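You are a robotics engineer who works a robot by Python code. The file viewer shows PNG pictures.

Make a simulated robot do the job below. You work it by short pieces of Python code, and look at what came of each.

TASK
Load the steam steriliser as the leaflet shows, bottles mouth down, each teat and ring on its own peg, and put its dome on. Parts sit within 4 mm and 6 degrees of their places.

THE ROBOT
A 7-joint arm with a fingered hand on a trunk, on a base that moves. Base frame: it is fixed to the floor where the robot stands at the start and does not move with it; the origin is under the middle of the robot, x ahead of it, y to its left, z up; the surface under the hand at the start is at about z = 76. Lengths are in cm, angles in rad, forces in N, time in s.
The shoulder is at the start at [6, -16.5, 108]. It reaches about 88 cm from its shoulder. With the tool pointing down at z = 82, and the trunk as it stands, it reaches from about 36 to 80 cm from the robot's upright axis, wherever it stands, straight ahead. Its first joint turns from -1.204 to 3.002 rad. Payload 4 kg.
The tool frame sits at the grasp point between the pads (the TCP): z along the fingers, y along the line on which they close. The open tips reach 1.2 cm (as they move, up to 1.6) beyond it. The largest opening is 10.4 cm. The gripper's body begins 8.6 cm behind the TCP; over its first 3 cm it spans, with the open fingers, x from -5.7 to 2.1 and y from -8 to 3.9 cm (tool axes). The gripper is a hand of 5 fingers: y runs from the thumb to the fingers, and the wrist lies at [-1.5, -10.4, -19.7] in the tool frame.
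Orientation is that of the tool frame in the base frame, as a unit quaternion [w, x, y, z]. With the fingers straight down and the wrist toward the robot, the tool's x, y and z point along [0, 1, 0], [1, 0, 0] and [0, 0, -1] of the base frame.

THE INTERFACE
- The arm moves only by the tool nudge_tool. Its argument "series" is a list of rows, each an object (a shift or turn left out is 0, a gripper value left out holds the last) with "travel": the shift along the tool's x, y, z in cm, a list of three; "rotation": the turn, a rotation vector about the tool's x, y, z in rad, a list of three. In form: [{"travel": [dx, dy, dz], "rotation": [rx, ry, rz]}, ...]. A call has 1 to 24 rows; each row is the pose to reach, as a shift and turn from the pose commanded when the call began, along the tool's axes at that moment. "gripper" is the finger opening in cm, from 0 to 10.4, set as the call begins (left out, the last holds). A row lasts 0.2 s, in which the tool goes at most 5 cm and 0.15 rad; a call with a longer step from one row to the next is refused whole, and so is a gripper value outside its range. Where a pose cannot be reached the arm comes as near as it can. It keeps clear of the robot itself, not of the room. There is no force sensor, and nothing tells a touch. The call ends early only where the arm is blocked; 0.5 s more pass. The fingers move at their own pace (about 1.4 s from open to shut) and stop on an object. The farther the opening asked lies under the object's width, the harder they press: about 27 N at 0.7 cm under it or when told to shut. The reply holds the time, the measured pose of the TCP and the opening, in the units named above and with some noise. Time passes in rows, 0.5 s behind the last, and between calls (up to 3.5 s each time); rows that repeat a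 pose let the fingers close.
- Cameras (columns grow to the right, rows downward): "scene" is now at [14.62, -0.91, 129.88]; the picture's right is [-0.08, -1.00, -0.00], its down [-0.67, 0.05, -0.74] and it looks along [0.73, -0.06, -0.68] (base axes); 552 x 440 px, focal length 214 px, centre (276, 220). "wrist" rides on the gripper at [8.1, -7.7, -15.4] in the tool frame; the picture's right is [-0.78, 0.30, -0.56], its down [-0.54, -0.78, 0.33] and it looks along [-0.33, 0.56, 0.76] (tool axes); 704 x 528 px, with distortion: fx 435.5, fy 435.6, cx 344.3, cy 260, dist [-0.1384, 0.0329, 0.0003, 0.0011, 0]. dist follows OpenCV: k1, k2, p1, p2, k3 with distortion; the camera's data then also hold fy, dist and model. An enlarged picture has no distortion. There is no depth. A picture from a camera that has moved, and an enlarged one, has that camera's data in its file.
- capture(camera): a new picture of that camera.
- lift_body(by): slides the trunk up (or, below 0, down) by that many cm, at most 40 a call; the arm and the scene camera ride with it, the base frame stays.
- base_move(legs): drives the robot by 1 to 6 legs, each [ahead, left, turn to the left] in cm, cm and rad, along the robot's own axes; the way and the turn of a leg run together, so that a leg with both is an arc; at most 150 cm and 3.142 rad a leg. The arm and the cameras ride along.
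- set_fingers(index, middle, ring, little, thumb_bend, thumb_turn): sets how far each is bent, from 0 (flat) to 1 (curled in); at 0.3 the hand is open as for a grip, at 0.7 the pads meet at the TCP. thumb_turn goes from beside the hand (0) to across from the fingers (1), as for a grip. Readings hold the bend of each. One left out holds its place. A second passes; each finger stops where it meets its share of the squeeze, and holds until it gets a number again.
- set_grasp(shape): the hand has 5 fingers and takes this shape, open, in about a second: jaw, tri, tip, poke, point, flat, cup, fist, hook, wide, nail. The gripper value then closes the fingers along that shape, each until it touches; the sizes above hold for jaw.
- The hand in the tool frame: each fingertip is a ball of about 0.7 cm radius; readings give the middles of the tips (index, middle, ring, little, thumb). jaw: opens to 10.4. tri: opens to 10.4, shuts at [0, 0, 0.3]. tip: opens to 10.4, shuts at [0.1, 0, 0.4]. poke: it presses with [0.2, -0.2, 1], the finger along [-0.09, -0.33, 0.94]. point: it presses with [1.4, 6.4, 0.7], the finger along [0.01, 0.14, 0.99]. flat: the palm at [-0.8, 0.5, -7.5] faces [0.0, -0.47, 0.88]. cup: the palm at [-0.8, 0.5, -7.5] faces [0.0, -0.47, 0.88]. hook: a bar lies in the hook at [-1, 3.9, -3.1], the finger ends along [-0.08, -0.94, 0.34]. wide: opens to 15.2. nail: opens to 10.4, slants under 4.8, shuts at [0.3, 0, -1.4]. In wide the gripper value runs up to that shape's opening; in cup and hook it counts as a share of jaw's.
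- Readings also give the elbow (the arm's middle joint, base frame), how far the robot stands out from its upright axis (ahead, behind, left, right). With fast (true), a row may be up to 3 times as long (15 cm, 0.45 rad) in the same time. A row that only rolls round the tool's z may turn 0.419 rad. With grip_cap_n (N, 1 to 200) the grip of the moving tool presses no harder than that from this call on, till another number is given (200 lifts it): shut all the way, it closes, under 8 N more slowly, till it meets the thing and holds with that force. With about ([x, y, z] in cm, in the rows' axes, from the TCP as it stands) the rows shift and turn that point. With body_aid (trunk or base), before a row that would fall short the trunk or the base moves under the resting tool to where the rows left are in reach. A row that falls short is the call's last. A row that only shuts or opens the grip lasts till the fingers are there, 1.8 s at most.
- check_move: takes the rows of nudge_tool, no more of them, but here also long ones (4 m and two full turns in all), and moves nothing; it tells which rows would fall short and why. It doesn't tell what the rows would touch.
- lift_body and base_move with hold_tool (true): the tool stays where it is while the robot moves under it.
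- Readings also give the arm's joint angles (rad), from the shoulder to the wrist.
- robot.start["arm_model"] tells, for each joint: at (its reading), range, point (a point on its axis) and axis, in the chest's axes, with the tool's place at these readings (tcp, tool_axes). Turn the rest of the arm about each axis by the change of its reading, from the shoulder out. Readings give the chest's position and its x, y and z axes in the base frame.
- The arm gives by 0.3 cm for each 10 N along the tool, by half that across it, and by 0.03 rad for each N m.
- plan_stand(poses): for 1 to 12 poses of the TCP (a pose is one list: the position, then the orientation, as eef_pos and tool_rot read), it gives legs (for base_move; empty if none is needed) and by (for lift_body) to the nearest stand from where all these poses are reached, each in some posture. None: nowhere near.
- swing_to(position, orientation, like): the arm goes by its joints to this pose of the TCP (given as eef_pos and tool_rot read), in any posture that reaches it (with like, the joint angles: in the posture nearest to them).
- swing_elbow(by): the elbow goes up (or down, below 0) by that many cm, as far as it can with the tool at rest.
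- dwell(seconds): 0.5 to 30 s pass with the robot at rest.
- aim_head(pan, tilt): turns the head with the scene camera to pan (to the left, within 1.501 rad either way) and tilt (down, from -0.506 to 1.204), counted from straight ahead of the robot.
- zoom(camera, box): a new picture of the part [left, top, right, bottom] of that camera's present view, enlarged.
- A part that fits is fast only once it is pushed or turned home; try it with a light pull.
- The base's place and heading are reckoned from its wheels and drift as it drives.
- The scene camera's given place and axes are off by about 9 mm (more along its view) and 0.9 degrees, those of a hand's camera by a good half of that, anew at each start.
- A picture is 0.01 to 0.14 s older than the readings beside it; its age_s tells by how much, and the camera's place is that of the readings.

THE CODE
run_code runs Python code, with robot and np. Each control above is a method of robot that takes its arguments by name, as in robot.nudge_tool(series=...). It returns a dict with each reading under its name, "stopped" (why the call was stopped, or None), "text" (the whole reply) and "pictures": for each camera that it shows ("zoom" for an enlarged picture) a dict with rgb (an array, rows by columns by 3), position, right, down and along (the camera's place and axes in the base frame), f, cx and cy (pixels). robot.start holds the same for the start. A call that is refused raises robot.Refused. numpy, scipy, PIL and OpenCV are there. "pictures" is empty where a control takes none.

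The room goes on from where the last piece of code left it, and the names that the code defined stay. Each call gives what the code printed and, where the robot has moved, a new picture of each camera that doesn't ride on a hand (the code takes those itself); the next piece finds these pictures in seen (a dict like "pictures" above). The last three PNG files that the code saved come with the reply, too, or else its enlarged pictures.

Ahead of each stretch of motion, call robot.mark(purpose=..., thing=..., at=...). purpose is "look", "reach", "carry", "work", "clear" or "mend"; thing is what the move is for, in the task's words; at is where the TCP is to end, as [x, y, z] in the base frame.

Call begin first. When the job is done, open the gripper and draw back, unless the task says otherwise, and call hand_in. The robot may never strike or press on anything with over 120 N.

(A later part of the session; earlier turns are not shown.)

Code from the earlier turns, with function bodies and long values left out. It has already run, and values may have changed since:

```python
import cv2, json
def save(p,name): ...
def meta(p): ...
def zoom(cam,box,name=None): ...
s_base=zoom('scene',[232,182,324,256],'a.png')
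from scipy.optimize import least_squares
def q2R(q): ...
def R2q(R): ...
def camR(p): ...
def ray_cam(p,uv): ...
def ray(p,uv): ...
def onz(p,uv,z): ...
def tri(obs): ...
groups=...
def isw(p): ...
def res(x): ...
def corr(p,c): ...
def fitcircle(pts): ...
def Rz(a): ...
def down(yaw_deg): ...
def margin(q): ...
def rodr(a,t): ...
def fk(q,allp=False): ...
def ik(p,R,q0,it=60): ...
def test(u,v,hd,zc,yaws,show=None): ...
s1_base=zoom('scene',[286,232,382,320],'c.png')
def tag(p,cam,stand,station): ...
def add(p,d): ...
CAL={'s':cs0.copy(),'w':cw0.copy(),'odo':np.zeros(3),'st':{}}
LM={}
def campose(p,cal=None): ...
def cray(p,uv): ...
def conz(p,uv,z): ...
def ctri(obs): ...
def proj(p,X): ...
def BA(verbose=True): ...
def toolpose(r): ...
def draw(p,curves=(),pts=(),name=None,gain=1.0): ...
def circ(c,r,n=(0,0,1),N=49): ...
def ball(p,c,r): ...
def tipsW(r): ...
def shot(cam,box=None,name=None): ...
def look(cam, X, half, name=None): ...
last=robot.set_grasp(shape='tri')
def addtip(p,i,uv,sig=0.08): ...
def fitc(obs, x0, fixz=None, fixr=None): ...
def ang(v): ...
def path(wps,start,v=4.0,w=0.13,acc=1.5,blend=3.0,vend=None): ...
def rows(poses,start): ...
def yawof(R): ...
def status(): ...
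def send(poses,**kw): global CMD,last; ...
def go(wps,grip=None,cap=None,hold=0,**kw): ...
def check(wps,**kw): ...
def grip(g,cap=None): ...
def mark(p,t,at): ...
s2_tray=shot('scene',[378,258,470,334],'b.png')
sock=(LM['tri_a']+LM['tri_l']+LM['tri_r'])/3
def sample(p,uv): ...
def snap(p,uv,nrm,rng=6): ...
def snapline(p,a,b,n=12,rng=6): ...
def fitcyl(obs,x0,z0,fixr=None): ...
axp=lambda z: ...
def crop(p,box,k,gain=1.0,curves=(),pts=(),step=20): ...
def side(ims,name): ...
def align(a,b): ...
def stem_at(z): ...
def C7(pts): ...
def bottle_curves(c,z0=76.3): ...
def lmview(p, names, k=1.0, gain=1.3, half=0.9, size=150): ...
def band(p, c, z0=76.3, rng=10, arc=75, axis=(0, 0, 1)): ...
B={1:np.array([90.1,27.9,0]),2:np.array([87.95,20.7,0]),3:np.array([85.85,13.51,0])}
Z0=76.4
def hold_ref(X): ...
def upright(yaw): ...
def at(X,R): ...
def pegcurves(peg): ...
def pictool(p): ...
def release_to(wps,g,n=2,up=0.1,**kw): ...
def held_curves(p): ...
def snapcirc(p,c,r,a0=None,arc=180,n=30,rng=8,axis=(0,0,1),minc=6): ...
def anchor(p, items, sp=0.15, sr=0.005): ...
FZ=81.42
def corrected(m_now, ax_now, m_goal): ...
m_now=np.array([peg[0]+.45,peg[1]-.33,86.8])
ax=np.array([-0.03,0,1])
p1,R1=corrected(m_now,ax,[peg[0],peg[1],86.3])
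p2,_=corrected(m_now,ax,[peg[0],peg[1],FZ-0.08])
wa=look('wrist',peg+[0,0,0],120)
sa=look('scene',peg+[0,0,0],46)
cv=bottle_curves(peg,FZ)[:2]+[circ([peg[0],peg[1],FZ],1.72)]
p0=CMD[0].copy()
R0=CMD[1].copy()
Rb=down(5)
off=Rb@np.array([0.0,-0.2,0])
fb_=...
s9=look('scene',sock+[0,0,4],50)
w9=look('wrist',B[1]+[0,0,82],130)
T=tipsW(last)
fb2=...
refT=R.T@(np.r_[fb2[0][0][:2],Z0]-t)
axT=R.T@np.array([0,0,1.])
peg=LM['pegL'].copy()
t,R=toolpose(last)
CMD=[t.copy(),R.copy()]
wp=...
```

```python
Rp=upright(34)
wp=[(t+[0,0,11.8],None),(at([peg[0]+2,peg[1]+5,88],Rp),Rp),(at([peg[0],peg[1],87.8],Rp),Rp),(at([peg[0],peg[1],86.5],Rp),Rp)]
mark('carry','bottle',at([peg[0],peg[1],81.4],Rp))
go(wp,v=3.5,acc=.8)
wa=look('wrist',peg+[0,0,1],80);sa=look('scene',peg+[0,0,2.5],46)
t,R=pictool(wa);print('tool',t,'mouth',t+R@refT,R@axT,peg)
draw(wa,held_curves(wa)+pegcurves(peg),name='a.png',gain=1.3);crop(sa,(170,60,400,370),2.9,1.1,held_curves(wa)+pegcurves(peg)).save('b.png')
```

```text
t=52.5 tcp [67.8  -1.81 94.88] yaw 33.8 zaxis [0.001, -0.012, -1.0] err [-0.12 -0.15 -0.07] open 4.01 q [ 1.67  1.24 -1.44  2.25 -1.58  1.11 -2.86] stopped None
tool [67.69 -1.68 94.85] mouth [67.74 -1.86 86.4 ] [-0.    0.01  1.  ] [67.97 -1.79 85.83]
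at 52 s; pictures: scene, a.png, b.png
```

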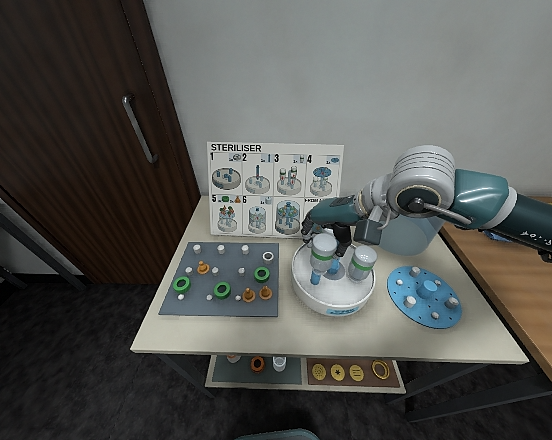

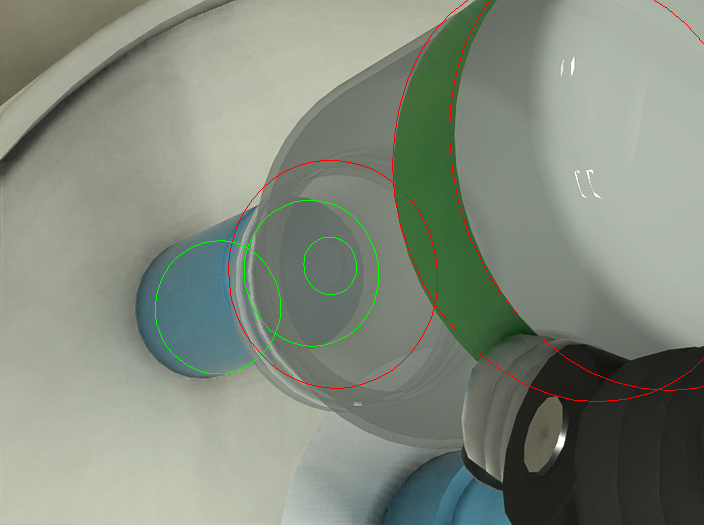

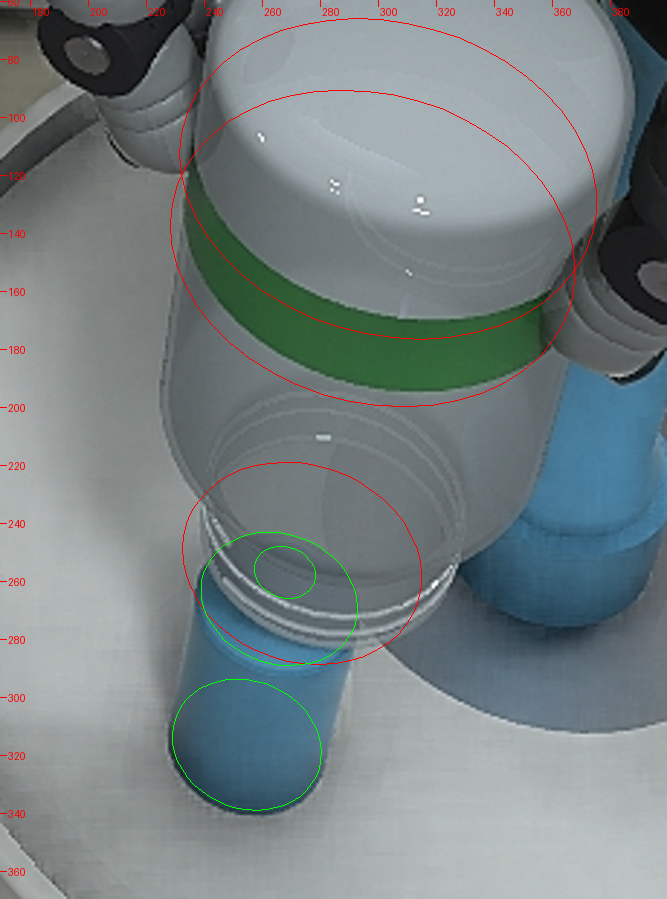

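```python
pb=np.array([peg[0],peg[1],FZ])
ps_=fitc([(sa,snapcirc(sa,pb,1.1,arc=80,rng=5))],list(pb)+[1.1],fixz=FZ)[0];pw=fitc([(wa,snapcirc(wa,pb+[-.2,.15,0],1.1,arc=70,rng=14))],list(pb)+[1.1],fixz=FZ,fixr=1.12)[0];print(ps_,pw)
mo=[(x/2.9+170-.5,y/2.9+60-.5) for x,y in [(201,550),(222,600),(270,635),(335,648),(390,638),(435,605),(455,575)]]
for z in (86.3,86.5,86.7,86.9):
    a=fitc([(sa,mo)],list(pb)+[1.7],fixz=z,fixr=1.7)[0];b=conz(wa,(357,272),z+.85)
    bs=[fitc([(p,band(p,[67.8,-2,0],86.6,rng=10,arc=50)[1])],list(pb)+[2.48],fixz=z+6.97,fixr=2.48)[0] for p in (sa,wa)]
    print(z,'mouth scene',(a-ps_)[:2],'wrist',b[:2]-pw[:2],'band scene',(bs[0]-ps_)[:2],'wrist',(bs[1]-pw)[:2])
```

```text
[67.94 -1.77 81.42  1.14] [67.71 -1.64 81.42  1.12]
86.3 mouth scene [ 0.06 -0.52] wrist [-0.06 -0.3 ] band scene [ 0.   -0.36] wrist [ 0.05 -0.35]
86.5 mouth scene [-0.05 -0.45] wrist [-0.15 -0.28] band scene [-0.13 -0.27] wrist [-0.05 -0.31]
86.7 mouth scene [-0.16 -0.37] wrist [-0.25 -0.26] band scene [-0.25 -0.19] wrist [-0.15 -0.28]
86.9 mouth scene [-0.27 -0.3 ] wrist [-0.35 -0.24] band scene [-0.38 -0.1 ] wrist [-0.26 -0.25]
at 52 s; pictures: none, as the robot has not moved
```

```python
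p1=CMD[0]+[0.12,0.34,-.3];p2=CMD[0]+[0.12,0.34,-5.2]
go([(p1,None),(p2,None)],v=1.4,acc=.5,blend=.3)
wa=look('wrist',peg+[0,0,0],120);sa=look('scene',peg+[0,0,0],46)
cv=bottle_curves(peg,FZ)[:2]+[circ([peg[0],peg[1],FZ],1.72)]
draw(wa,cv+pegcurves(peg),name='a.png',gain=1.3);crop(sa,(130,30,480,380),2.4,1.1,cv+pegcurves(peg)).save('b.png')
```

```text
t=54.2 tcp [67.88 -1.35 89.95] yaw 33.9 zaxis [-0.0, -0.009, -1.0] err [-0.16 -0.03  0.2 ] open 4.01 q [ 1.62  1.25 -1.56  2.28 -1.72  0.99 -2.83] stopped None
at 54 s; pictures: scene, a.png, b.png
```

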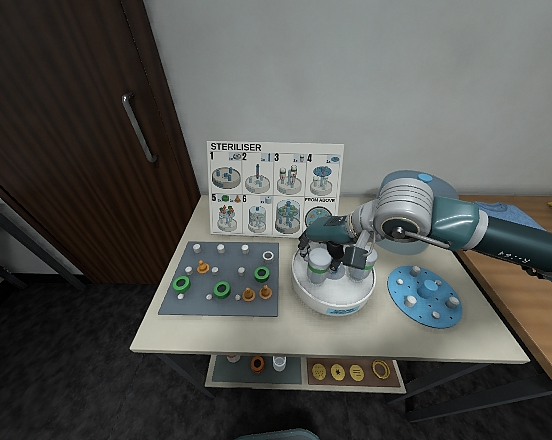

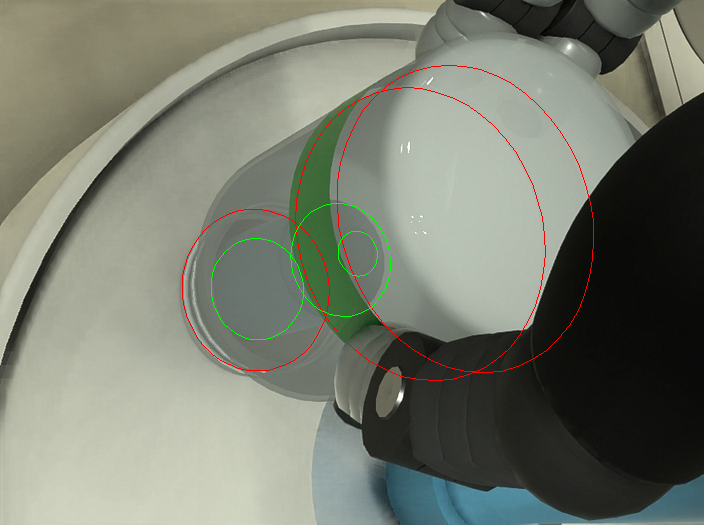

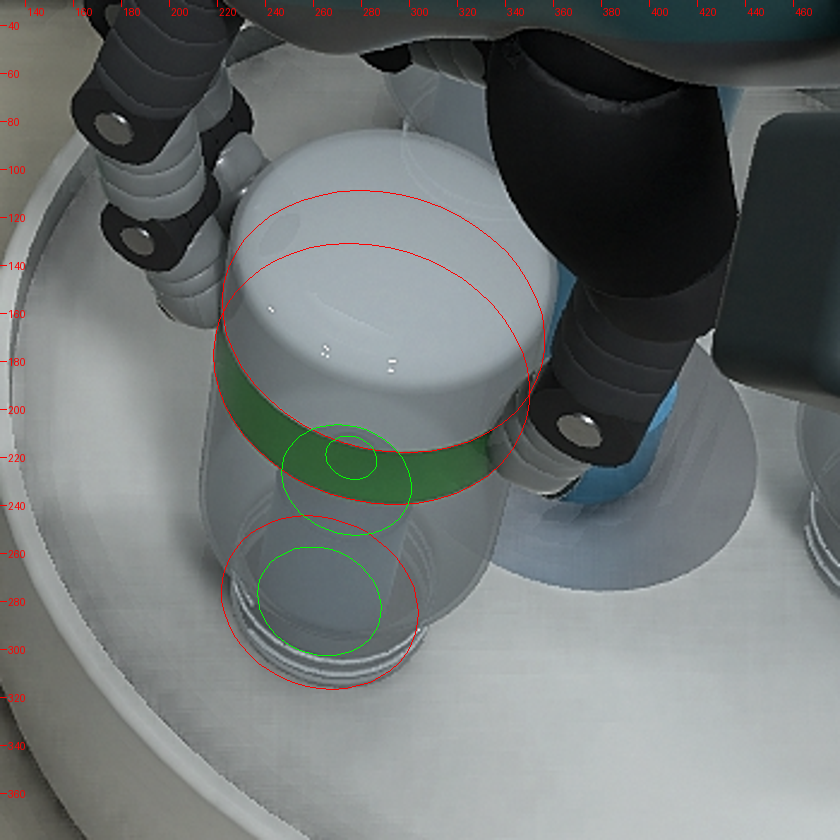

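```python
tc=(LM['tTallB']+LM['tTallL']+LM['tTallR'])/3;print(tc,LM['hub'],LM['h1'])
hub=np.array([tc[0],tc[1],0])
print('hub r',fitc([(s2_tray,[(277,155),(283,137),(300,131),(325,137),(345,155),(355,178)])],[59.3,-30,80.2,1.5],fixz=80.2),fitc([(s2_tray,[(234,195),(245,220),(265,234),(290,240),(315,232)])],[59.3,-30,76.2,1.5],fixz=76.25))
p0=CMD[0].copy();R0=CMD[1].copy()
Rb=down(-30)
mark('clear','bottle',p0+[0,0,8])
send([(p0+[0,0,.1],R0),(p0+[0,0,.2],R0),(p0+[0,0,.7],R0),(p0+[0,0,2.2],R0),(p0+[0,0,4.5],R0)],gripper=6.4)
wp=[(p0+[0,0,10.5],R0),(hub+[1,4,99],down(-22)),(hub+[0,0,92],Rb),(hub+[0,0,84],Rb)]
check(wp)
mark('reach','tray',hub+[0,0,79.6])
go(wp,v=4.2,acc=1.2,blend=3,grip=5.4)
wt=look('wrist',hub+[0,0,77],190);draw(wt,pts=[LM[n] for n in LM],name='a.png',gain=1.3)
s10=look('scene',sock+[0,0,4],55);draw(s10,sum([bottle_curves(LM[n],FZ)[:2]+[circ([LM[n][0],LM[n][1],FZ],1.72)] for n in ('pegB','pegL','pegR')],[]),name='b.png')
```

```text
[ 59.48 -29.88  78.84] [ 59.43 -29.91  80.57] [ 54.38 -24.54  76.31]
hub r (array([ 59.53, -30.2 ,  80.2 ,   1.54]), 0.043) (array([ 59.5 , -30.23,  76.25,   1.72]), 0.051)
t=56.7 tcp [67.9  -1.49 94.43] yaw 33.8 zaxis [-0.0, -0.009, -1.0] err [-0.14 -0.17  0.18] open 6.4 q [ 1.7   1.24 -1.48  2.26 -1.59  1.09 -2.85] stopped None
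16 every row is in reach
fingertips at the last pose, as now bent (base frame): [[63.2, -31.1, 83.7], [62.4, -32.7, 83.7], [57.6, -31.8, 89.7], [56.9, -32.7, 90.3], [56.0, -28.0, 83.8]]
t=60.4 tcp [ 59.55 -29.9   83.99] yaw -29.7 zaxis [0.001, 0.003, -1.0] err [ 0.07 -0.02 -0.01] open 5.35 q [ 1.46  1.83 -1.61  2.17 -2.12  0.96 -2.27] stopped None
at 61 s; pictures: scene, a.png, b.png
```

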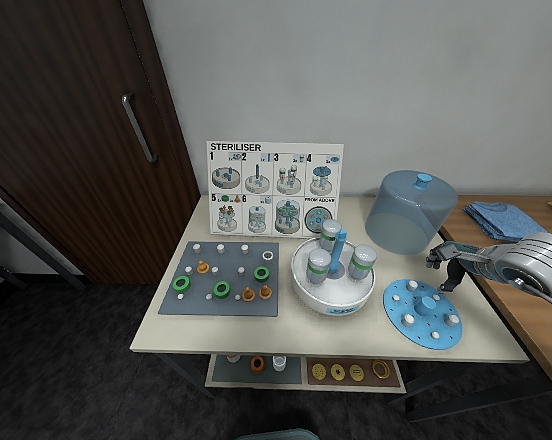

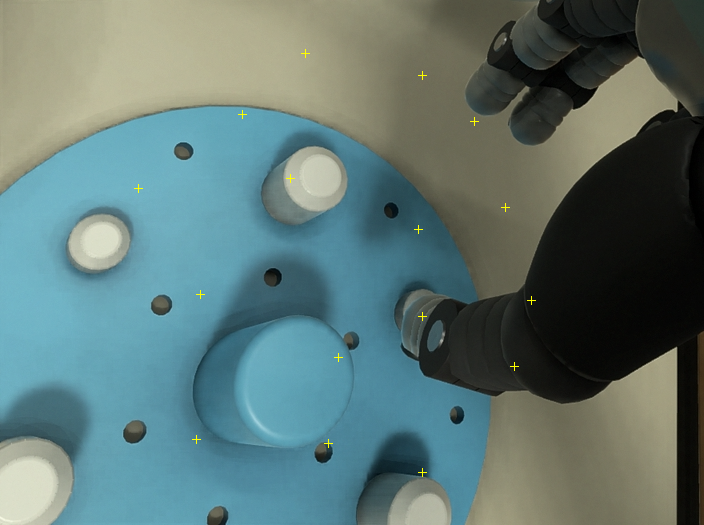

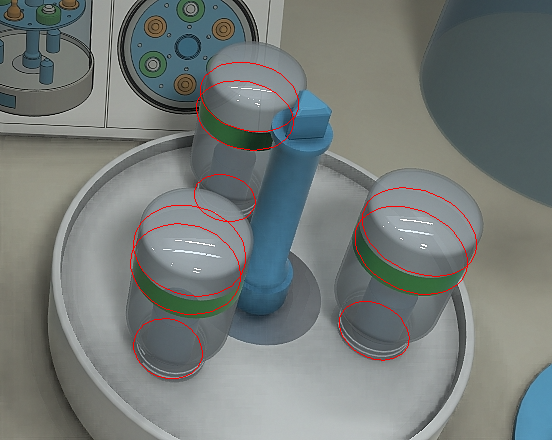

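```python
s11=shot('scene',[376,272,472,354],'a.png')
w11=shot('wrist');draw(w11,name='b.png',gain=1.3)
s11m=shot('scene',[160,230,288,322]);draw(s11m,pts=[LM[n] for n in LM],name='c.png')
print(last['text'])
```

```text
time: 60.4
eef_pos: [59.55, -29.9, 83.99]
tool_rot: [-0.001, 0.865, 0.502, 0.001]
opening: 5.35
shape: tri
bend: [0.49, 0.49, 0.95, 0.96, 0.49, 1.0]
fingertips: [[0.82, 3.38, 0.4], [-0.97, 3.48, 0.37], [-2.51, -0.71, -5.46], [-3.59, -0.85, -6.07], [-0.04, -3.5, 0.28]]
joint angles: [1.456, 1.827, -1.613, 2.168, -2.119, 0.958, -2.269]
elbow: [18.24, -28.87, 108.71]
joints allow a turn about the tool's z of: [5.585, -0.349]
trunk travel left (down, up): [-57.5, 33.5]
robot x, y, heading: [27.63, 20.03, -0.172]
stands out: [46.6, 24.0, 24.0, 56.5]
chest position: [27.64, 19.59, 107.88]
chest axes: [[0.9844, -0.1759, -0.0007], [0.1759, 0.9844, 0.004], [0.0, -0.0041, 1.0]]
head pan, tilt: [-0.079, 0.74]
at 61 s; pictures: a.png, b.png, c.png
```

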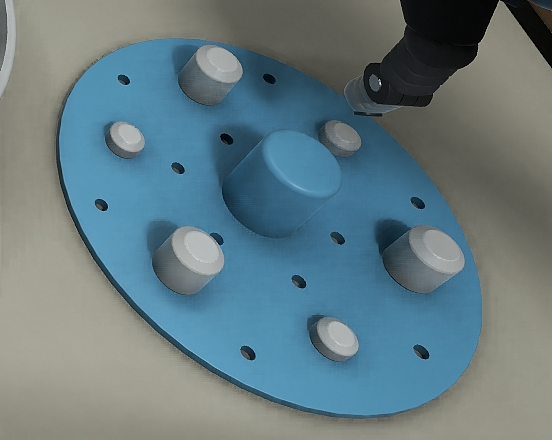

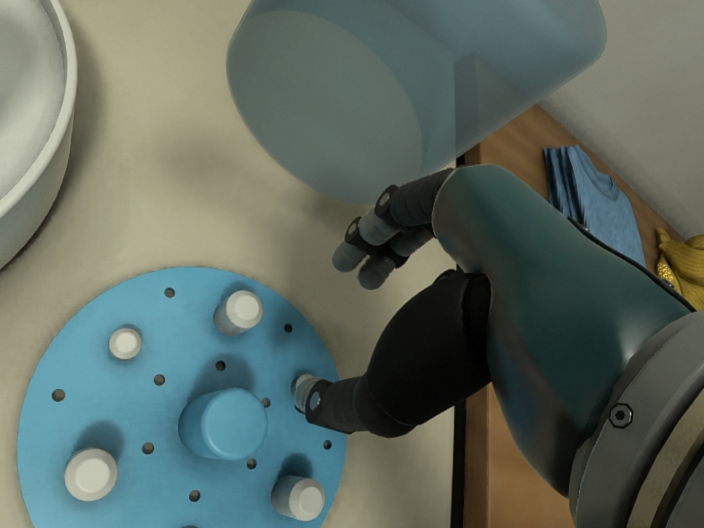

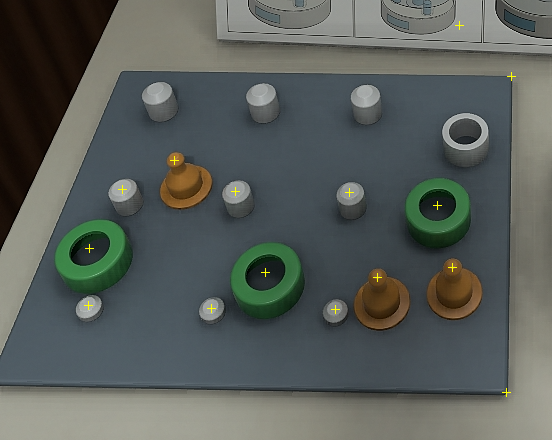

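```python
wt2=shot('wrist',[10,255,370,525]);draw(wt2,name='a.png',gain=1.3)
def dark(p,uv,r):
    # centre of a dark hole near uv
    a=np.asarray(p['rgb'],float);u=np.array(uv,float)
    for _ in range(3):
        x0,y0=int(round(u[0]-r)),int(round(u[1]-r));sub=a[max(y0,0):y0+2*r+1,max(x0,0):x0+2*r+1];b=sub[...,2]-sub[...,0]*.6
        hi=np.percentile(b,80);lo=b.min();m=np.clip((hi-(hi-lo)*.25-b)/((hi-lo)*.4),0,1);yy,xx=np.mgrid[:b.shape[0],:b.shape[1]]
        u=np.array([(m*xx).sum()/m.sum()+max(x0,0),(m*yy).sum()/m.sum()+max(y0,0)])
    return tuple(u)
hs={'k1':(248,353),'k2':(421,352),'k3':(418,203),'k4':(298,282),'k5':(337,238),'k6':(269,78),'k7':(178,168),'k8':(101,205),'k9':(124,80),'k10':(226,139)}
add(s11,{n:dark(s11,u,11) for n,u in hs.items()})
add(s11,{'kTL':(202,246),'kTR':(442,243),'kTB':(222,59),'kSL':(126,134),'kSF':(337,334),'kSR':(343,134)})
hw={'k9':(184,151),'k6':(391,210),'k10':(273,277),'k7':(161,305),'k11':(135,432),'k5':(323,453),'k3':(457,415)}
add(wt,{n:dark(wt,u,15) for n,u in hw.items()})
add(wt,{'kTB':(320,177),'kSL':(100,241)})
add(w11,{'k8':dark(w11,(58,395),9),'k4':dark(w11,(195,496),9),'kTL':(92,475),'kTR':(308,501)})
add(s11m,{'ms1':(89,306),'ms2':(211,308),'ms3':(335,310),'mt1':(123,190),'mt2':(236,191),'mt3':(350,193)})
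groups['k']=['k%d'%i for i in range(1,12)]+['h1'];groups['tall']+=['kTL','kTR','kTB'];groups['short']+=['kSL','kSF','kSR']
SD=BA()
for n in SD:
    if n[0]=='k': print(n,LM[n])
tc=(LM['tTallB']+LM['tTallL']+LM['tTallR'])/3;kc=(LM['kTB']+LM['kTL']+LM['kTR'])/3;print(tc,kc)
print([(n,round(ang(LM[n]-kc),1),round(np.linalg.norm((LM[n]-kc)[:2]),2)) for n in SD if n[0]=='k'])
print([(n,round(ang(LM[n]-tc),1),round(np.linalg.norm((LM[n]-tc)[:2]),2)) for n in SD if n[0]=='h' and n!='hub'],LM['tShortL'])
```

```text
scene [ 0.83 -0.45  0.6 ] [-0.4   0.47  0.53] sd [0.11 0.13 0.14] [0.14 0.12 0.1 ]
wrist [ 0.26  0.47 -0.96] [-0.21 -0.47 -0.29] sd [0.07 0.07 0.13] [0.11 0.14 0.12] odo [-0.22 -0.33 -0.  ]
rms 0.7074760375758823 [('pegL', 's_18.8', np.float64(2.7)), ('tTallL', 's_6.2', np.float64(2.0)), ('kTR', 's_60.4', np.float64(2.0)), ('matFR', 's1', np.float64(1.9)), ('teatC', 'w1', np.float64(1.8)), ('kTR', 'w_60.4', np.float64(1.7))]
st {'s0': ([0.0, -0.0, -0.0], [0.01, 0.03, 0.04]), 's1': ([0.0, -0.01, -0.01], [-0.01, 0.01, 0.0]), 's_12.4': ([-0.0, -0.0, 0.0], [0.02, -0.02, -0.02]), 's_15.3': ([-0.0, 0.0, 0.0], [-0.02, -0.01, -0.0]), 's_18.8': ([0.01, -0.0, 0.01], [0.0, -0.0, -0.01]), 's_6.2': ([-0.0, 0.0, 0.0], [-0.01, -0.01, -0.04]), 's_60.4': ([-0.0, 0.01, 0.0], [-0.0, 0.0, 0.05]), 'w0': ([-0.01, 0.0, 0.01], [0.02, -0.0, -0.03]), 'w1': ([0.02, 0.02, -0.0], [-0.03, 0.04, -0.05]), 'w_12.4': ([-0.02, -0.0, -0.02], [0.0, -0.05, 0.02]), 'w_18.8': ([-0.02, -0.02, 0.02], [0.03, -0.04, 0.04]), 'w_6.2': ([0.0, 0.0, -0.0], [-0.02, 0.0, 0.04]), 'w_60.4': ([0.01, -0.01, -0.0], [0.02, -0.01, -0.04])}
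k10 [ 58.79 -26.86  76.22]
k3 [ 53.74 -33.17  76.22]
k4 [ 52.29 -25.09  76.22]
k5 [ 53.4  -28.27  76.22]
k6 [ 60.93 -31.27  76.22]
k7 [ 58.18 -23.53  76.22]
k8 [ 57.63 -18.83  76.22]
k9 [ 62.88 -24.11  76.22]
kSL [ 59.97 -21.74  77.07]
kTB [ 61.46 -27.57  78.83]
kTL [ 54.13 -20.2   78.83]
kTR [ 51.4  -30.21  78.84]
[ 59.42 -29.82  78.82] [ 55.66 -26.    78.83]
[('k10', np.float64(-15.4), np.float64(3.25)), ('k3', np.float64(-105.0), np.float64(7.43)), ('k4', np.float64(165.0), np.float64(3.49)), ('k5', np.float64(-134.8), np.float64(3.21)), ('k6', np.float64(-45.0), np.float64(7.46)), ('k7', np.float64(44.4), np.float64(3.52)), ('k8', np.float64(74.7), np.float64(7.43)), ('k9', np.float64(14.7), np.float64(7.46)), ('kSL', np.float64(44.7), np.float64(6.05)), ('kTB', np.float64(-15.2), np.float64(6.01)), ('kTL', np.float64(104.8), np.float64(5.99)), ('kTR', np.float64(-135.3), np.float64(6.0))]
[('h1', np.float64(133.7), np.float64(7.33)), ('h2', np.float64(-166.2), np.float64(7.48)), ('h3', np.float64(-106.9), np.float64(7.53)), ('h4', np.float64(164.8), np.float64(3.5)), ('h5', np.float64(-135.7), np.float64(3.29)), ('h6', np.float64(-47.6), np.float64(7.49)), ('h7', np.float64(41.8), np.float64(3.44)), ('h8', np.float64(72.7), np.float64(7.33)), ('h9', np.float64(12.1), np.float64(7.4))] [ 63.86 -25.72  77.07]
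at 61 s; pictures: a.png
```

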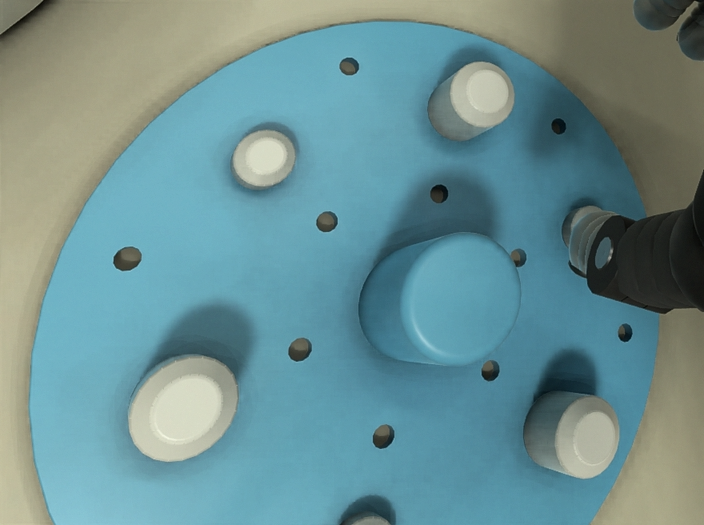

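```python
hub=np.array([kc[0],kc[1],0]);TZ=76.22;TH0=-15.2
def pol(r,a,z): return [r*np.cos(np.radians(a)),r*np.sin(np.radians(a)),z]
THOLE=np.array([pol(7.45,30+60*k,0) for k in range(6)]+[pol(3.24,120*k,0) for k in range(3)]+[pol(3.5,60+120*k,0) for k in range(3)])
TTALL=np.array([pol(6.0,120*k,2.6) for k in range(3)]);TSHORT=np.array([pol(6.0,60+120*k,.85) for k in range(3)])
print('hub top',fitc([(wt2,[(402,305),(415,262),(440,238),(470,232),(500,246),(521,290),(510,335),(480,360),(445,364),(415,345)]),(s11,[(262,155),(270,135),(290,131),(320,143),(341,172)])],[55.7,-26,80.3,1.6]))
print('foot',fitc([(wt2,[(359,310),(368,275),(385,256),(368,343),(392,360)])],[55.7,-26,TZ,1.6],fixz=TZ))
print('disc',fitc([(wt2,snapcirc(wt2,[hub[0],hub[1],TZ],8.9,a0=60,arc=80,rng=10))],[55.7,-26,TZ,8.9],fixz=TZ))
t,R=toolpose(last);CMD=[(t+CMD[0])/2,R]
mark('reach','tray',hub+[0,0,79.6])
go([(hub+[0,0,84],Rb),(hub+[0,0,79.6],Rb)],v=2.5,acc=.9,blend=1.5)
w12=look('wrist',hub+[0,0,79],110);T=tipsW(last)
draw(w12,[circ(hub+[0,0,80.3],1.6),circ(hub+[0,0,TZ],1.6)]+[(ball(w12,t,.7),'lime') for t in T[[0,1,4]]],pts=[LM[n] for n in LM if n[0]=='k'],name='a.png',gain=1.4)
print(pictool(w12)[0])
```

```text
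hub top (array([ 55.67, -26.15,  80.11,   1.6 ]), 0.025)
foot (array([ 55.66, -26.1 ,  76.22,   1.66]), 0.009)
disc (array([ 55.69, -26.01,  76.22,   8.81]), 0.006)
t=62.4 tcp [ 55.51 -25.72  81.14] yaw -29.8 zaxis [-0.02, 0.011, -1.0] err [-0.15  0.28  1.54] open 5.63 q [ 1.38  1.9  -1.68  2.32 -2.27  0.92 -2.12] stopped None
[ 55.46 -25.71  81.16]
at 62 s; pictures: scene, a.png
```

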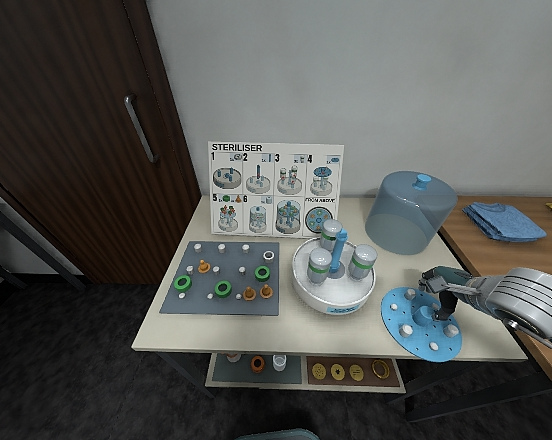

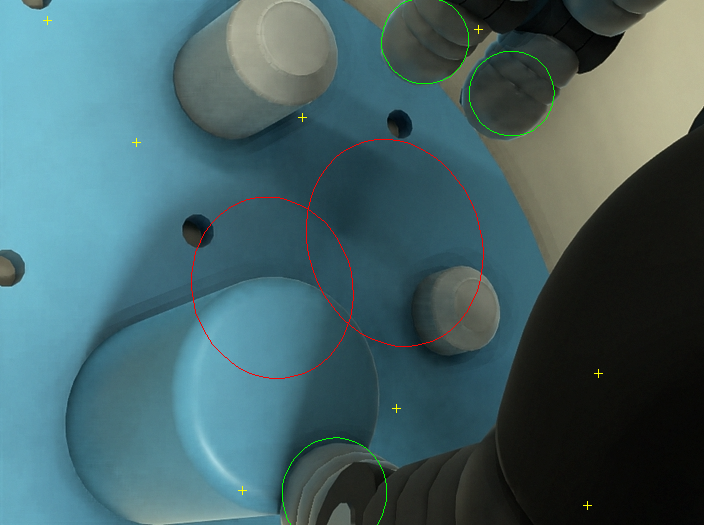

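```python
t,R=toolpose(last)
mark('mend','tray',[t[0],t[1],83.5])
go([(CMD[0]+[0,0,3.9],None)],v=2.5,acc=1.5)
w13=shot('wrist',[10,255,370,525]);draw(w13,name='a.png',gain=1.3)
s13=shot('scene',[372,280,472,368],'b.png')
```

```text
t=63.7 tcp [ 55.63 -26.14  83.45] yaw -30.3 zaxis [0.003, -0.005, -1.0] err [-0.03 -0.14 -0.05] open 5.26 q [ 1.41  1.94 -1.62  2.36 -2.21  0.97 -2.15] stopped None
at 64 s; pictures: scene, a.png, b.png
```

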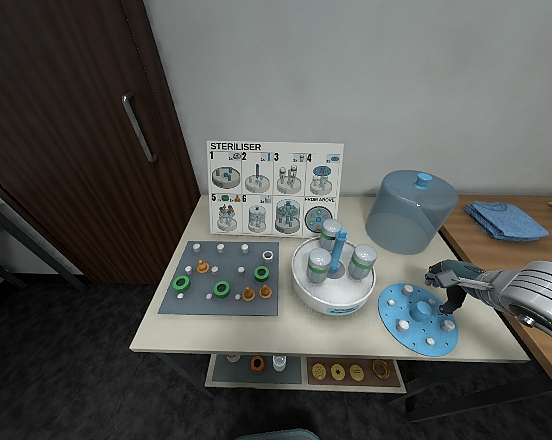

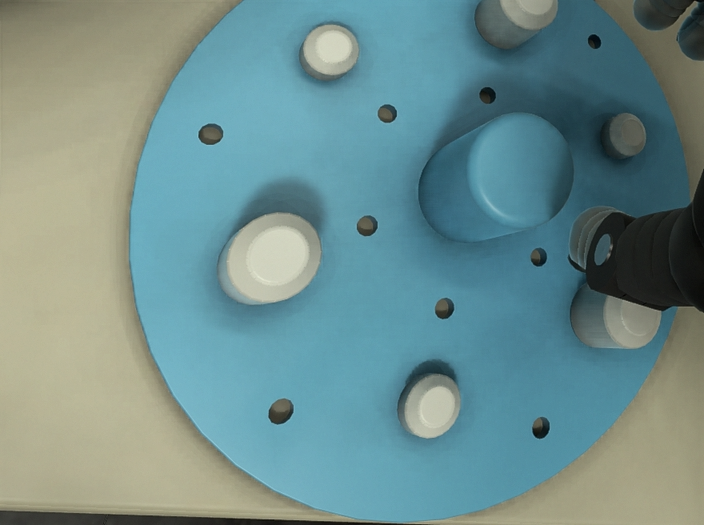

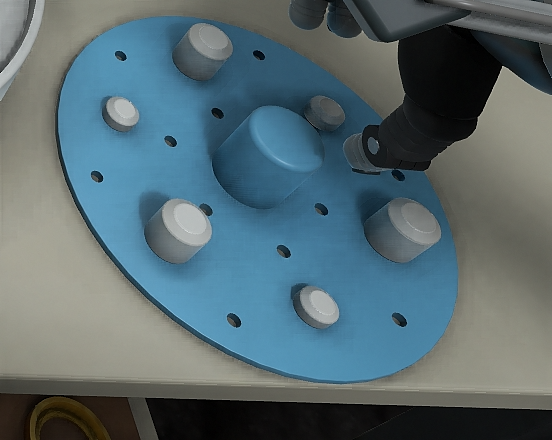

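```python
def fittray(obs,x0,flat=False):
    # obs: [(pic,uv,kind)], matched to the nearest model point; x = x,y,z,heading,tilt x,tilt y
    x=np.array(x0,float)
    def pose(x): return x[:3],cv2.Rodrigues(np.array([x[4],x[5],0.]))[0]@Rz(np.radians(x[3]))
    M={'h':THOLE,'t':TTALL,'s':TSHORT}
    for it in range(3):
        c,R=pose(x);m=[M[k][np.linalg.norm(proj(p,c+M[k]@R.T)-uv,axis=1).argmin()] for p,uv,k in obs]
        def f(x):
            c,R=pose(x);r=[(proj(p,c+R@X)[0]-uv)/(1.0 if k=='h' else 2.0) for (p,uv,k),X in zip(obs,m)]
            if flat: r.append([(x[2]-TZ)*100,x[4]*3000,x[5]*3000])
            return np.concatenate(r)
        s=least_squares(f,x,loss='soft_l1',x_scale=[1,1,1,10,.1,.1]);x=s.x
    return x,round(float(np.sqrt((s.fun**2).mean())),2),pose(x)
ow=[(w13,dark(w13,u,17),'h') for u in [(210,134),(387,113),(487,95),(594,41),(367,226),(539,257),(444,308),(281,411),(541,427)]]
os_=[(s13,dark(s13,u,11),'h') for u in [(121,55),(259,55),(217,113),(170,141),(97,176),(321,209),(283,251),(234,320),(399,319)]]
print(conz(w13,(520,168),80.4))
g=conz(w13,(520,168),80.4)
for o in (ow,os_,ow+os_): print(fittray(o,[g[0],g[1],TZ,-15,0,0],True)[:2])
print('under thumb',conz(w12,(277,395),80.3),[conz(w12,u,TZ) for u in [(198,231),(399,124),(8,268)]])
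```

```text
[ 54.89 -23.84  80.4 ]
(array([ 54.86, -23.9 ,  76.22, -15.21,  -0.  ,   0.  ]), 0.53)
(array([ 54.9 , -23.86,  76.22, -15.17,   0.  ,   0.  ]), 0.28)
(array([ 54.88, -23.89,  76.22, -15.18,   0.  ,   0.  ]), 0.71)
under thumb [ 53.5  -23.72  80.3 ] [array([ 56.64, -24.58,  76.22]), array([ 58.77, -29.  ,  76.22]), array([ 56.05, -21.28,  76.22])]
at 64 s; pictures: none, as the robot has not moved
```

```python
hub=np.array([54.88,-23.9,0])
check([(hub+[0,0,82.2],Rb),(hub+[0,0,79.5],Rb)])
mark('reach','tray',hub+[0,0,79.5])
go([(hub+[0,0,82.2],Rb)],v=2,acc=.9)
def traycurves(c,R): return [circ(c+R@X,.25,R[:,2],13) for X in THOLE]+[circ(c+R@[0,0,4.0],1.6,R[:,2]),circ(c,8.81,R[:,2],97)]+[circ(c+R@X,.62,R[:,2],25) for X in TTALL]
w12=look('wrist',hub+[0,0,78],150);T=tipsW(last)
draw(w12,traycurves(hub+[0,0,TZ],Rz(np.radians(-15.2)))+[(ball(w12,t,.7),'lime') for t in T[[0,1,4]]],name='a.png',gain=1.4)
print(pictool(w12)[0])
```

```text
4 every row is in reach
fingertips at the last pose, as now bent (base frame): [[58.2, -25.0, 79.2], [57.3, -26.5, 79.2], [53.0, -25.8, 85.1], [52.3, -26.7, 85.7], [51.9, -22.3, 79.2]]
t=65.5 tcp [ 54.8  -24.02  82.25] yaw -30.3 zaxis [0.003, -0.005, -1.0] err [-0.08 -0.12  0.05] open 5.37 q [ 1.39  1.94 -1.67  2.42 -2.31  0.97 -2.05] stopped None
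[ 54.73 -23.98  82.25]
at 65 s; pictures: scene, a.png
```

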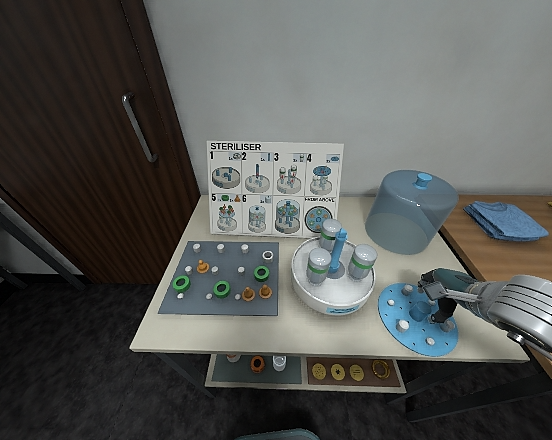

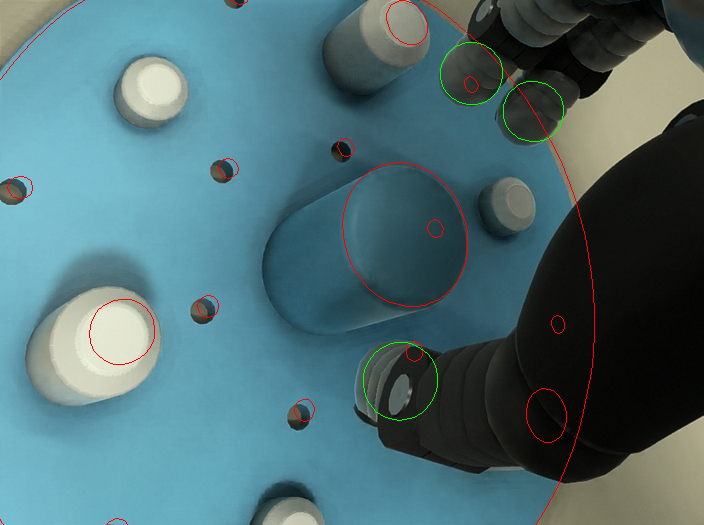

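```python
go([(CMD[0]+[0.05,0.15,-2.7],None)],v=1.5,acc=.8)
grip(0,cap=20)
w14=shot('wrist',[60,230,460,528]);draw(w14,traycurves(hub+[0,0,TZ],Rz(np.radians(-15.2))),name='a.png',gain=1.4)
s14=look('scene',sock+[0,0,7],46);crop(s14,(200,80,400,280),4,1.2,[circ(sock+[0,0,10.5],1.36)]).save('b.png')
print(sock,(LM['tri_a']+LM['tri_l']+LM['tri_r'])/3)
```

```text
t=66.5 tcp [ 54.97 -23.88  79.46] yaw -30.3 zaxis [0.003, -0.005, -1.0] err [ 0.04 -0.13 -0.04] open 5.37 q [ 1.38  1.9  -1.76  2.4  -2.43  0.93 -1.98] stopped None
t=68.6 tcp [ 54.95 -23.88  79.47] yaw -30.3 zaxis [0.003, -0.005, -1.0] err [ 0.02 -0.13 -0.03] open 2.14 q [ 1.38  1.9  -1.76  2.4  -2.43  0.93 -1.98] stopped None
tips [[0.89, 1.81, 0.29], [-1.03, 1.52, 0.41], [-2.52, -0.73, -6.06], [-3.55, -0.71, -6.65], [0.05, -2.15, 0.35]]
[70.11 -7.71 83.17] [70.02 -7.6  83.31]
at 69 s; pictures: scene, a.png, b.png
```

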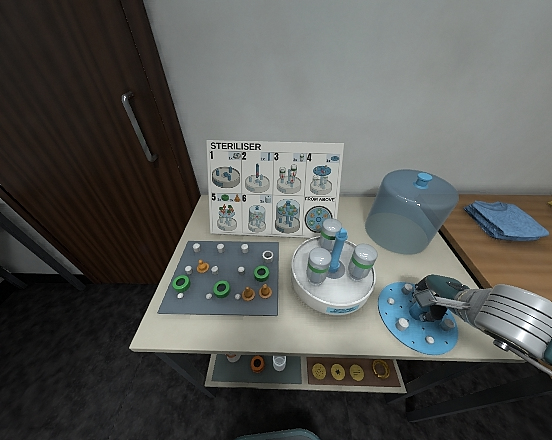

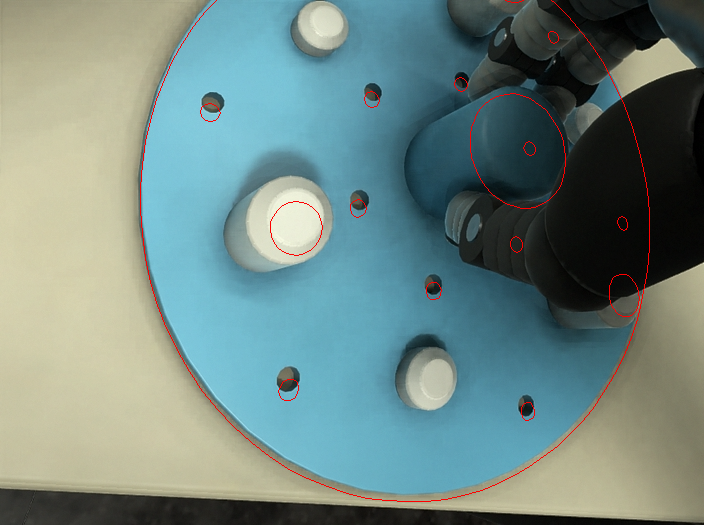

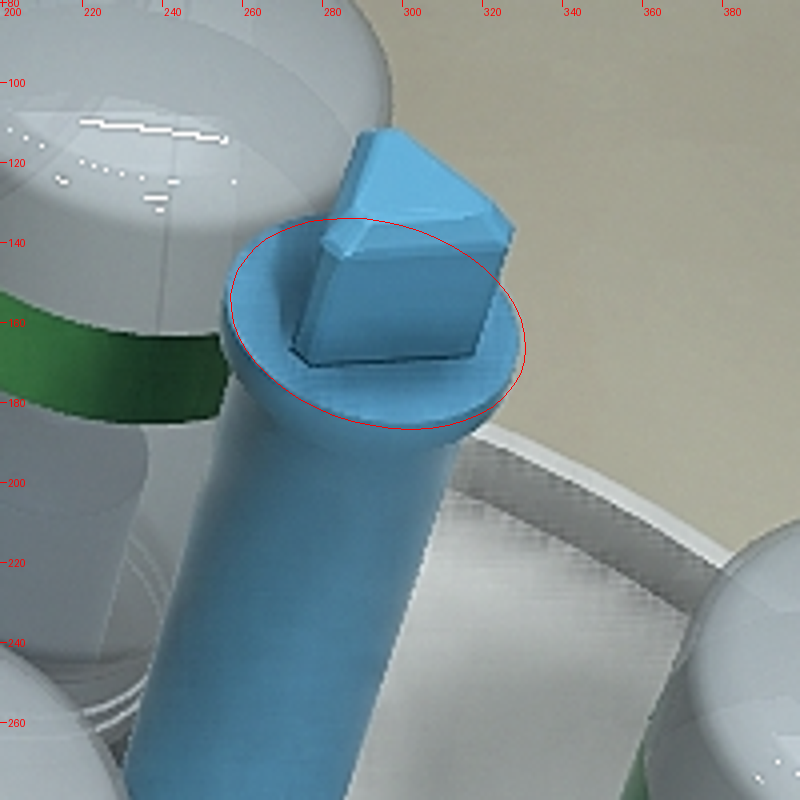

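```python
sock=(LM['tri_a']+LM['tri_l']+LM['tri_r'])/3;ZC=sock[2]+10.5
def C14(pts): return [(x/4+200-.5,y/4+80-.5) for x,y in pts]
stc=fitc([(s14,C14([(226,295),(240,245),(270,222),(310,213),(240,345),(280,388),(340,416),(410,425),(470,412),(505,385),(519,345),(510,305)]))],[70,-7.6,ZC,1.35],fixz=ZC);print(stc)
k=[conz(s14,u,ZC) for u in C14([(291,348),(311,367),(475,353)])];print(k,ang(k[2]-k[1])+90)
k2=[conz(s14,u,ZC+1.88) for u in C14([(362,131),(400,128),(340,231),(353,222),(488,214),(492,200)])];print(np.mean(k2,0))
ow=[(w14,dark(w14,u,17),'h') for u in [(213,102),(373,92),(461,79),(360,200),(433,285),(288,379),(526,406)]]
x,e,(c,Rt)=fittray(ow,[54.9,-23.9,TZ,-15,0,0]);print(x,e)
x,e,(c,Rt)=fittray(ow,[54.9,-23.9,TZ,-15,0,0],True);print(x,e)
t,R=pictool(w14);trT=R.T@(c-t);trR=R.T@Rt;print(trT)
Rg=Rz(np.radians(-10))@trR.T
goal=np.array([stc[0][0],stc[0][1],97.1])
t,R=toolpose(last);CMD=[t.copy(),R.copy()]
wp=[(t+[0,0,21.5],None),(goal+[0,0,.6]-Rg@trT,Rg),(goal-Rg@trT,Rg)]
check(wp)
mark('carry','tray',np.r_[goal[:2],ZC+.35]-Rg@trT)
go(wp,v=3.2,acc=.7,blend=4)
w15=shot('wrist',[0,200,440,528]);s15=look('scene',goal-[0,0,3],62)
t,R=pictool(w15);c,Rt=t+R@trT,R@trR;print(c,last['fingertips'])
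draw(w15,traycurves(c,Rt),name='a.png',gain=1.3);draw(s15,traycurves(c,Rt),name='b.png')
```

```text
(array([70.09, -7.59, 93.81,  1.38]), 0.018)
[array([69.91, -6.68, 93.81]), array([69.64, -6.75, 93.81]), array([69.39, -8.31, 93.81])] -9.137685306896216
[69.97 -7.47 95.69]
[ 55.08 -23.94  76.25 -15.92  -0.    -0.01] 3.61
[ 55.08 -23.94  76.22 -15.97   0.    -0.  ] 3.4
[0.05 0.02 3.14]
14 every row is in reach
fingertips at the last pose, as now bent (base frame): [[72.0, -7.5, 99.9], [71.1, -9.2, 99.9], [68.3, -9.6, 106.4], [67.9, -10.6, 107.0], [68.1, -6.7, 100.0]]
t=73.6 tcp [ 70.09  -7.53 100.37] yaw -24.2 zaxis [0.003, -0.001, -1.0] err [0.04 0.08 0.13] open 2.04 q [ 1.59  1.08 -1.15  2.24 -1.94  1.77 -1.86] stopped None
[69.95 -7.55 97.23] [[0.89, 1.81, 0.29], [-1.03, 1.52, 0.41], [-2.51, -0.36, -6.65], [-3.73, -0.68, -6.94], [0.05, -2.15, 0.35]]
at 74 s; pictures: scene, a.png, b.png
```

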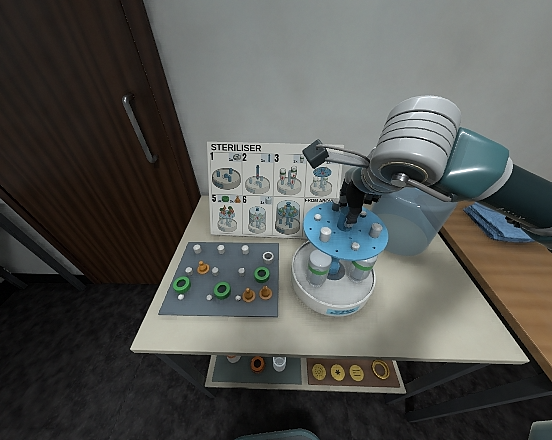

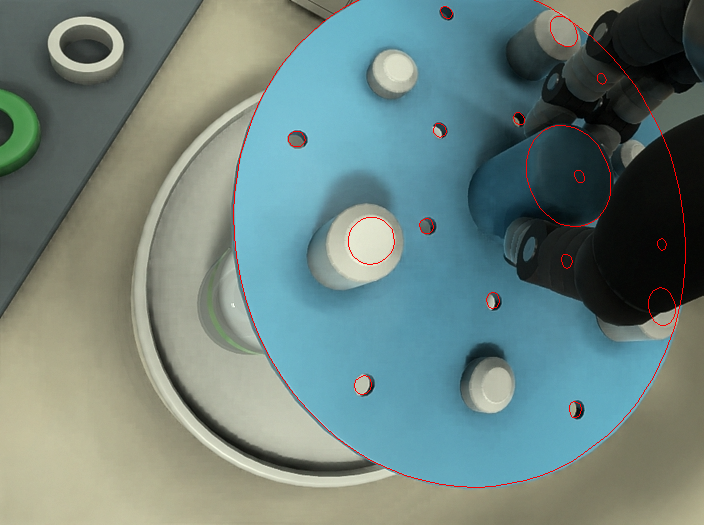

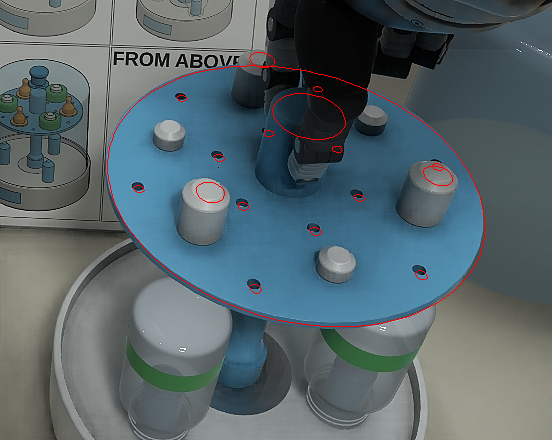

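```python
def dark(p,uv,r):
    a=np.asarray(p['rgb'],float);u=np.array(uv,float)
    for _ in range(3):
        x0,y0=max(int(round(u[0]-r)),0),max(int(round(u[1]-r)),0);sub=a[y0:y0+2*r+1,x0:x0+2*r+1];b=sub[...,2]-sub[...,0]
        hi=np.percentile(b,75);m=np.clip((hi*.8-b)/(hi*.3),0,1);yy,xx=np.mgrid[:b.shape[0],:b.shape[1]]
        u=np.array([(m*xx).sum()/m.sum()+x0,(m*yy).sum()/m.sum()+y0])
    return tuple(u)
s15b=look('scene',goal,46)
def holeobs(p,c,Rt,idx,r):
    return [(p,dark(p,proj(p,c+Rt@THOLE[i])[0],r),'h') for i in idx]
ow=[(w15,dark(w15,u,14),'h') for u in [(446,13),(297,139),(440,131),(427,226),(493,301),(363,385),(576,410)]]
vis=[(180,96),(217,155),(138,187),(242,203),(313,228),(357,194),(253,284),(419,270)]
os_=[(s15b,dark(s15b,proj(s15b,conz(s15,u,97.2))[0],11),'h') for u in vis]
for o in (ow,os_,ow+os_):
    x,e,(c2,R2)=fittray(o,list(c)+[-10,0,0]);print(x[:4],np.degrees(x[4:]),e)
draw(s15b,traycurves(c2,R2),name='b.png')
# rim of the base, from the earlier scene pictures and hand pictures
rim=fitc([(s1_base,snapcirc(s1_base,[70,-7.6,82.75],10.7,rng=3,n=60)),(s_base,[(85,195),(150,93),(400,98),(464,195)])],[70,-7.6,82.75,10.7]);print('rim',rim)
w15b=shot('wrist',[50,230,400,528]);draw(w15b,[circ([70.03,-7.6,z],r,N=120) for z,r in ((82.75,10.7),(81.42,10.3))],name='a.png',gain=1.3)
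```

```text
[69.96 -7.56 97.21 -9.78] [-0.26  0.55] 0.36
[70.21 -7.59 97.23 -9.76] [-0.24  0.41] 0.32
[69.97 -7.44 97.45 -9.85] [0.24 0.88] 1.52
rim (array([70.08, -7.67, 82.5 , 10.68]), 0.115)
at 74 s; pictures: b.png, a.png
```

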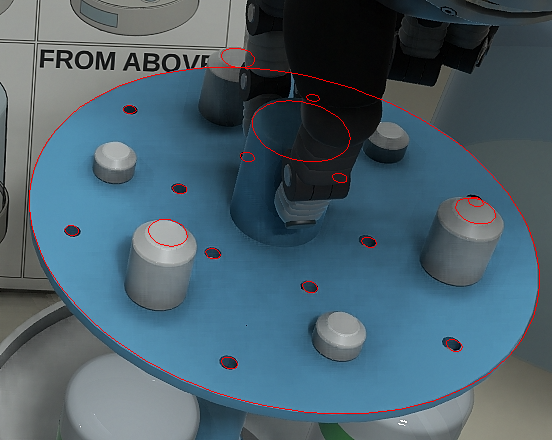

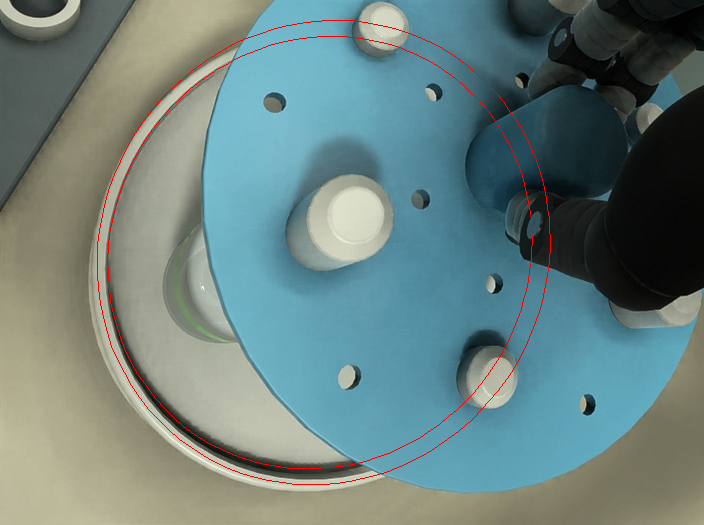

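```python
t0,R=toolpose(last)
mark('work','tray',t0+[-.1,0,-3.1])
e0=t0-CMD[0]
go([(CMD[0]+[-0.1,0,-.6],None),(CMD[0]+[-0.1,0,-2.1],None)],v=.6,acc=.4,blend=.2)
t1,R=toolpose(last);print('went',t1-t0)
if t1[2]-t0[2]<-1.85:
    go([(CMD[0]+[0,0,-1.35],None)],v=.5,acc=.3)
    print('went',toolpose(last)[0]-t0)
s16=look('scene',[70,-7.6,94],46);w16=shot('wrist',[0,200,440,528])
c=np.array([70.09,-7.59,94.16]);Rt=Rz(np.radians(-10))
draw(s16,traycurves(c,Rt),name='b.png');draw(w16,traycurves(c,Rt),name='a.png',gain=1.3)
```

```text
t=75.1 tcp [69.84 -7.7  98.16] yaw -24.2 zaxis [0.003, -0.001, -1.0] err [-0.11 -0.09  0.02] open 2.04 q [ 1.54  1.11 -1.18  2.28 -1.99  1.73 -1.85] stopped None
went [-0.25 -0.17 -2.21]
t=76.3 tcp [70.01 -7.55 97.4 ] yaw -24.2 zaxis [0.008, -0.005, -1.0] err [0.06 0.06 0.61] open 1.99 q [ 1.52  1.11 -1.19  2.28 -2.02  1.71 -1.84] stopped None
went [-0.08 -0.02 -2.97]
at 76 s; pictures: scene, b.png, a.png
```

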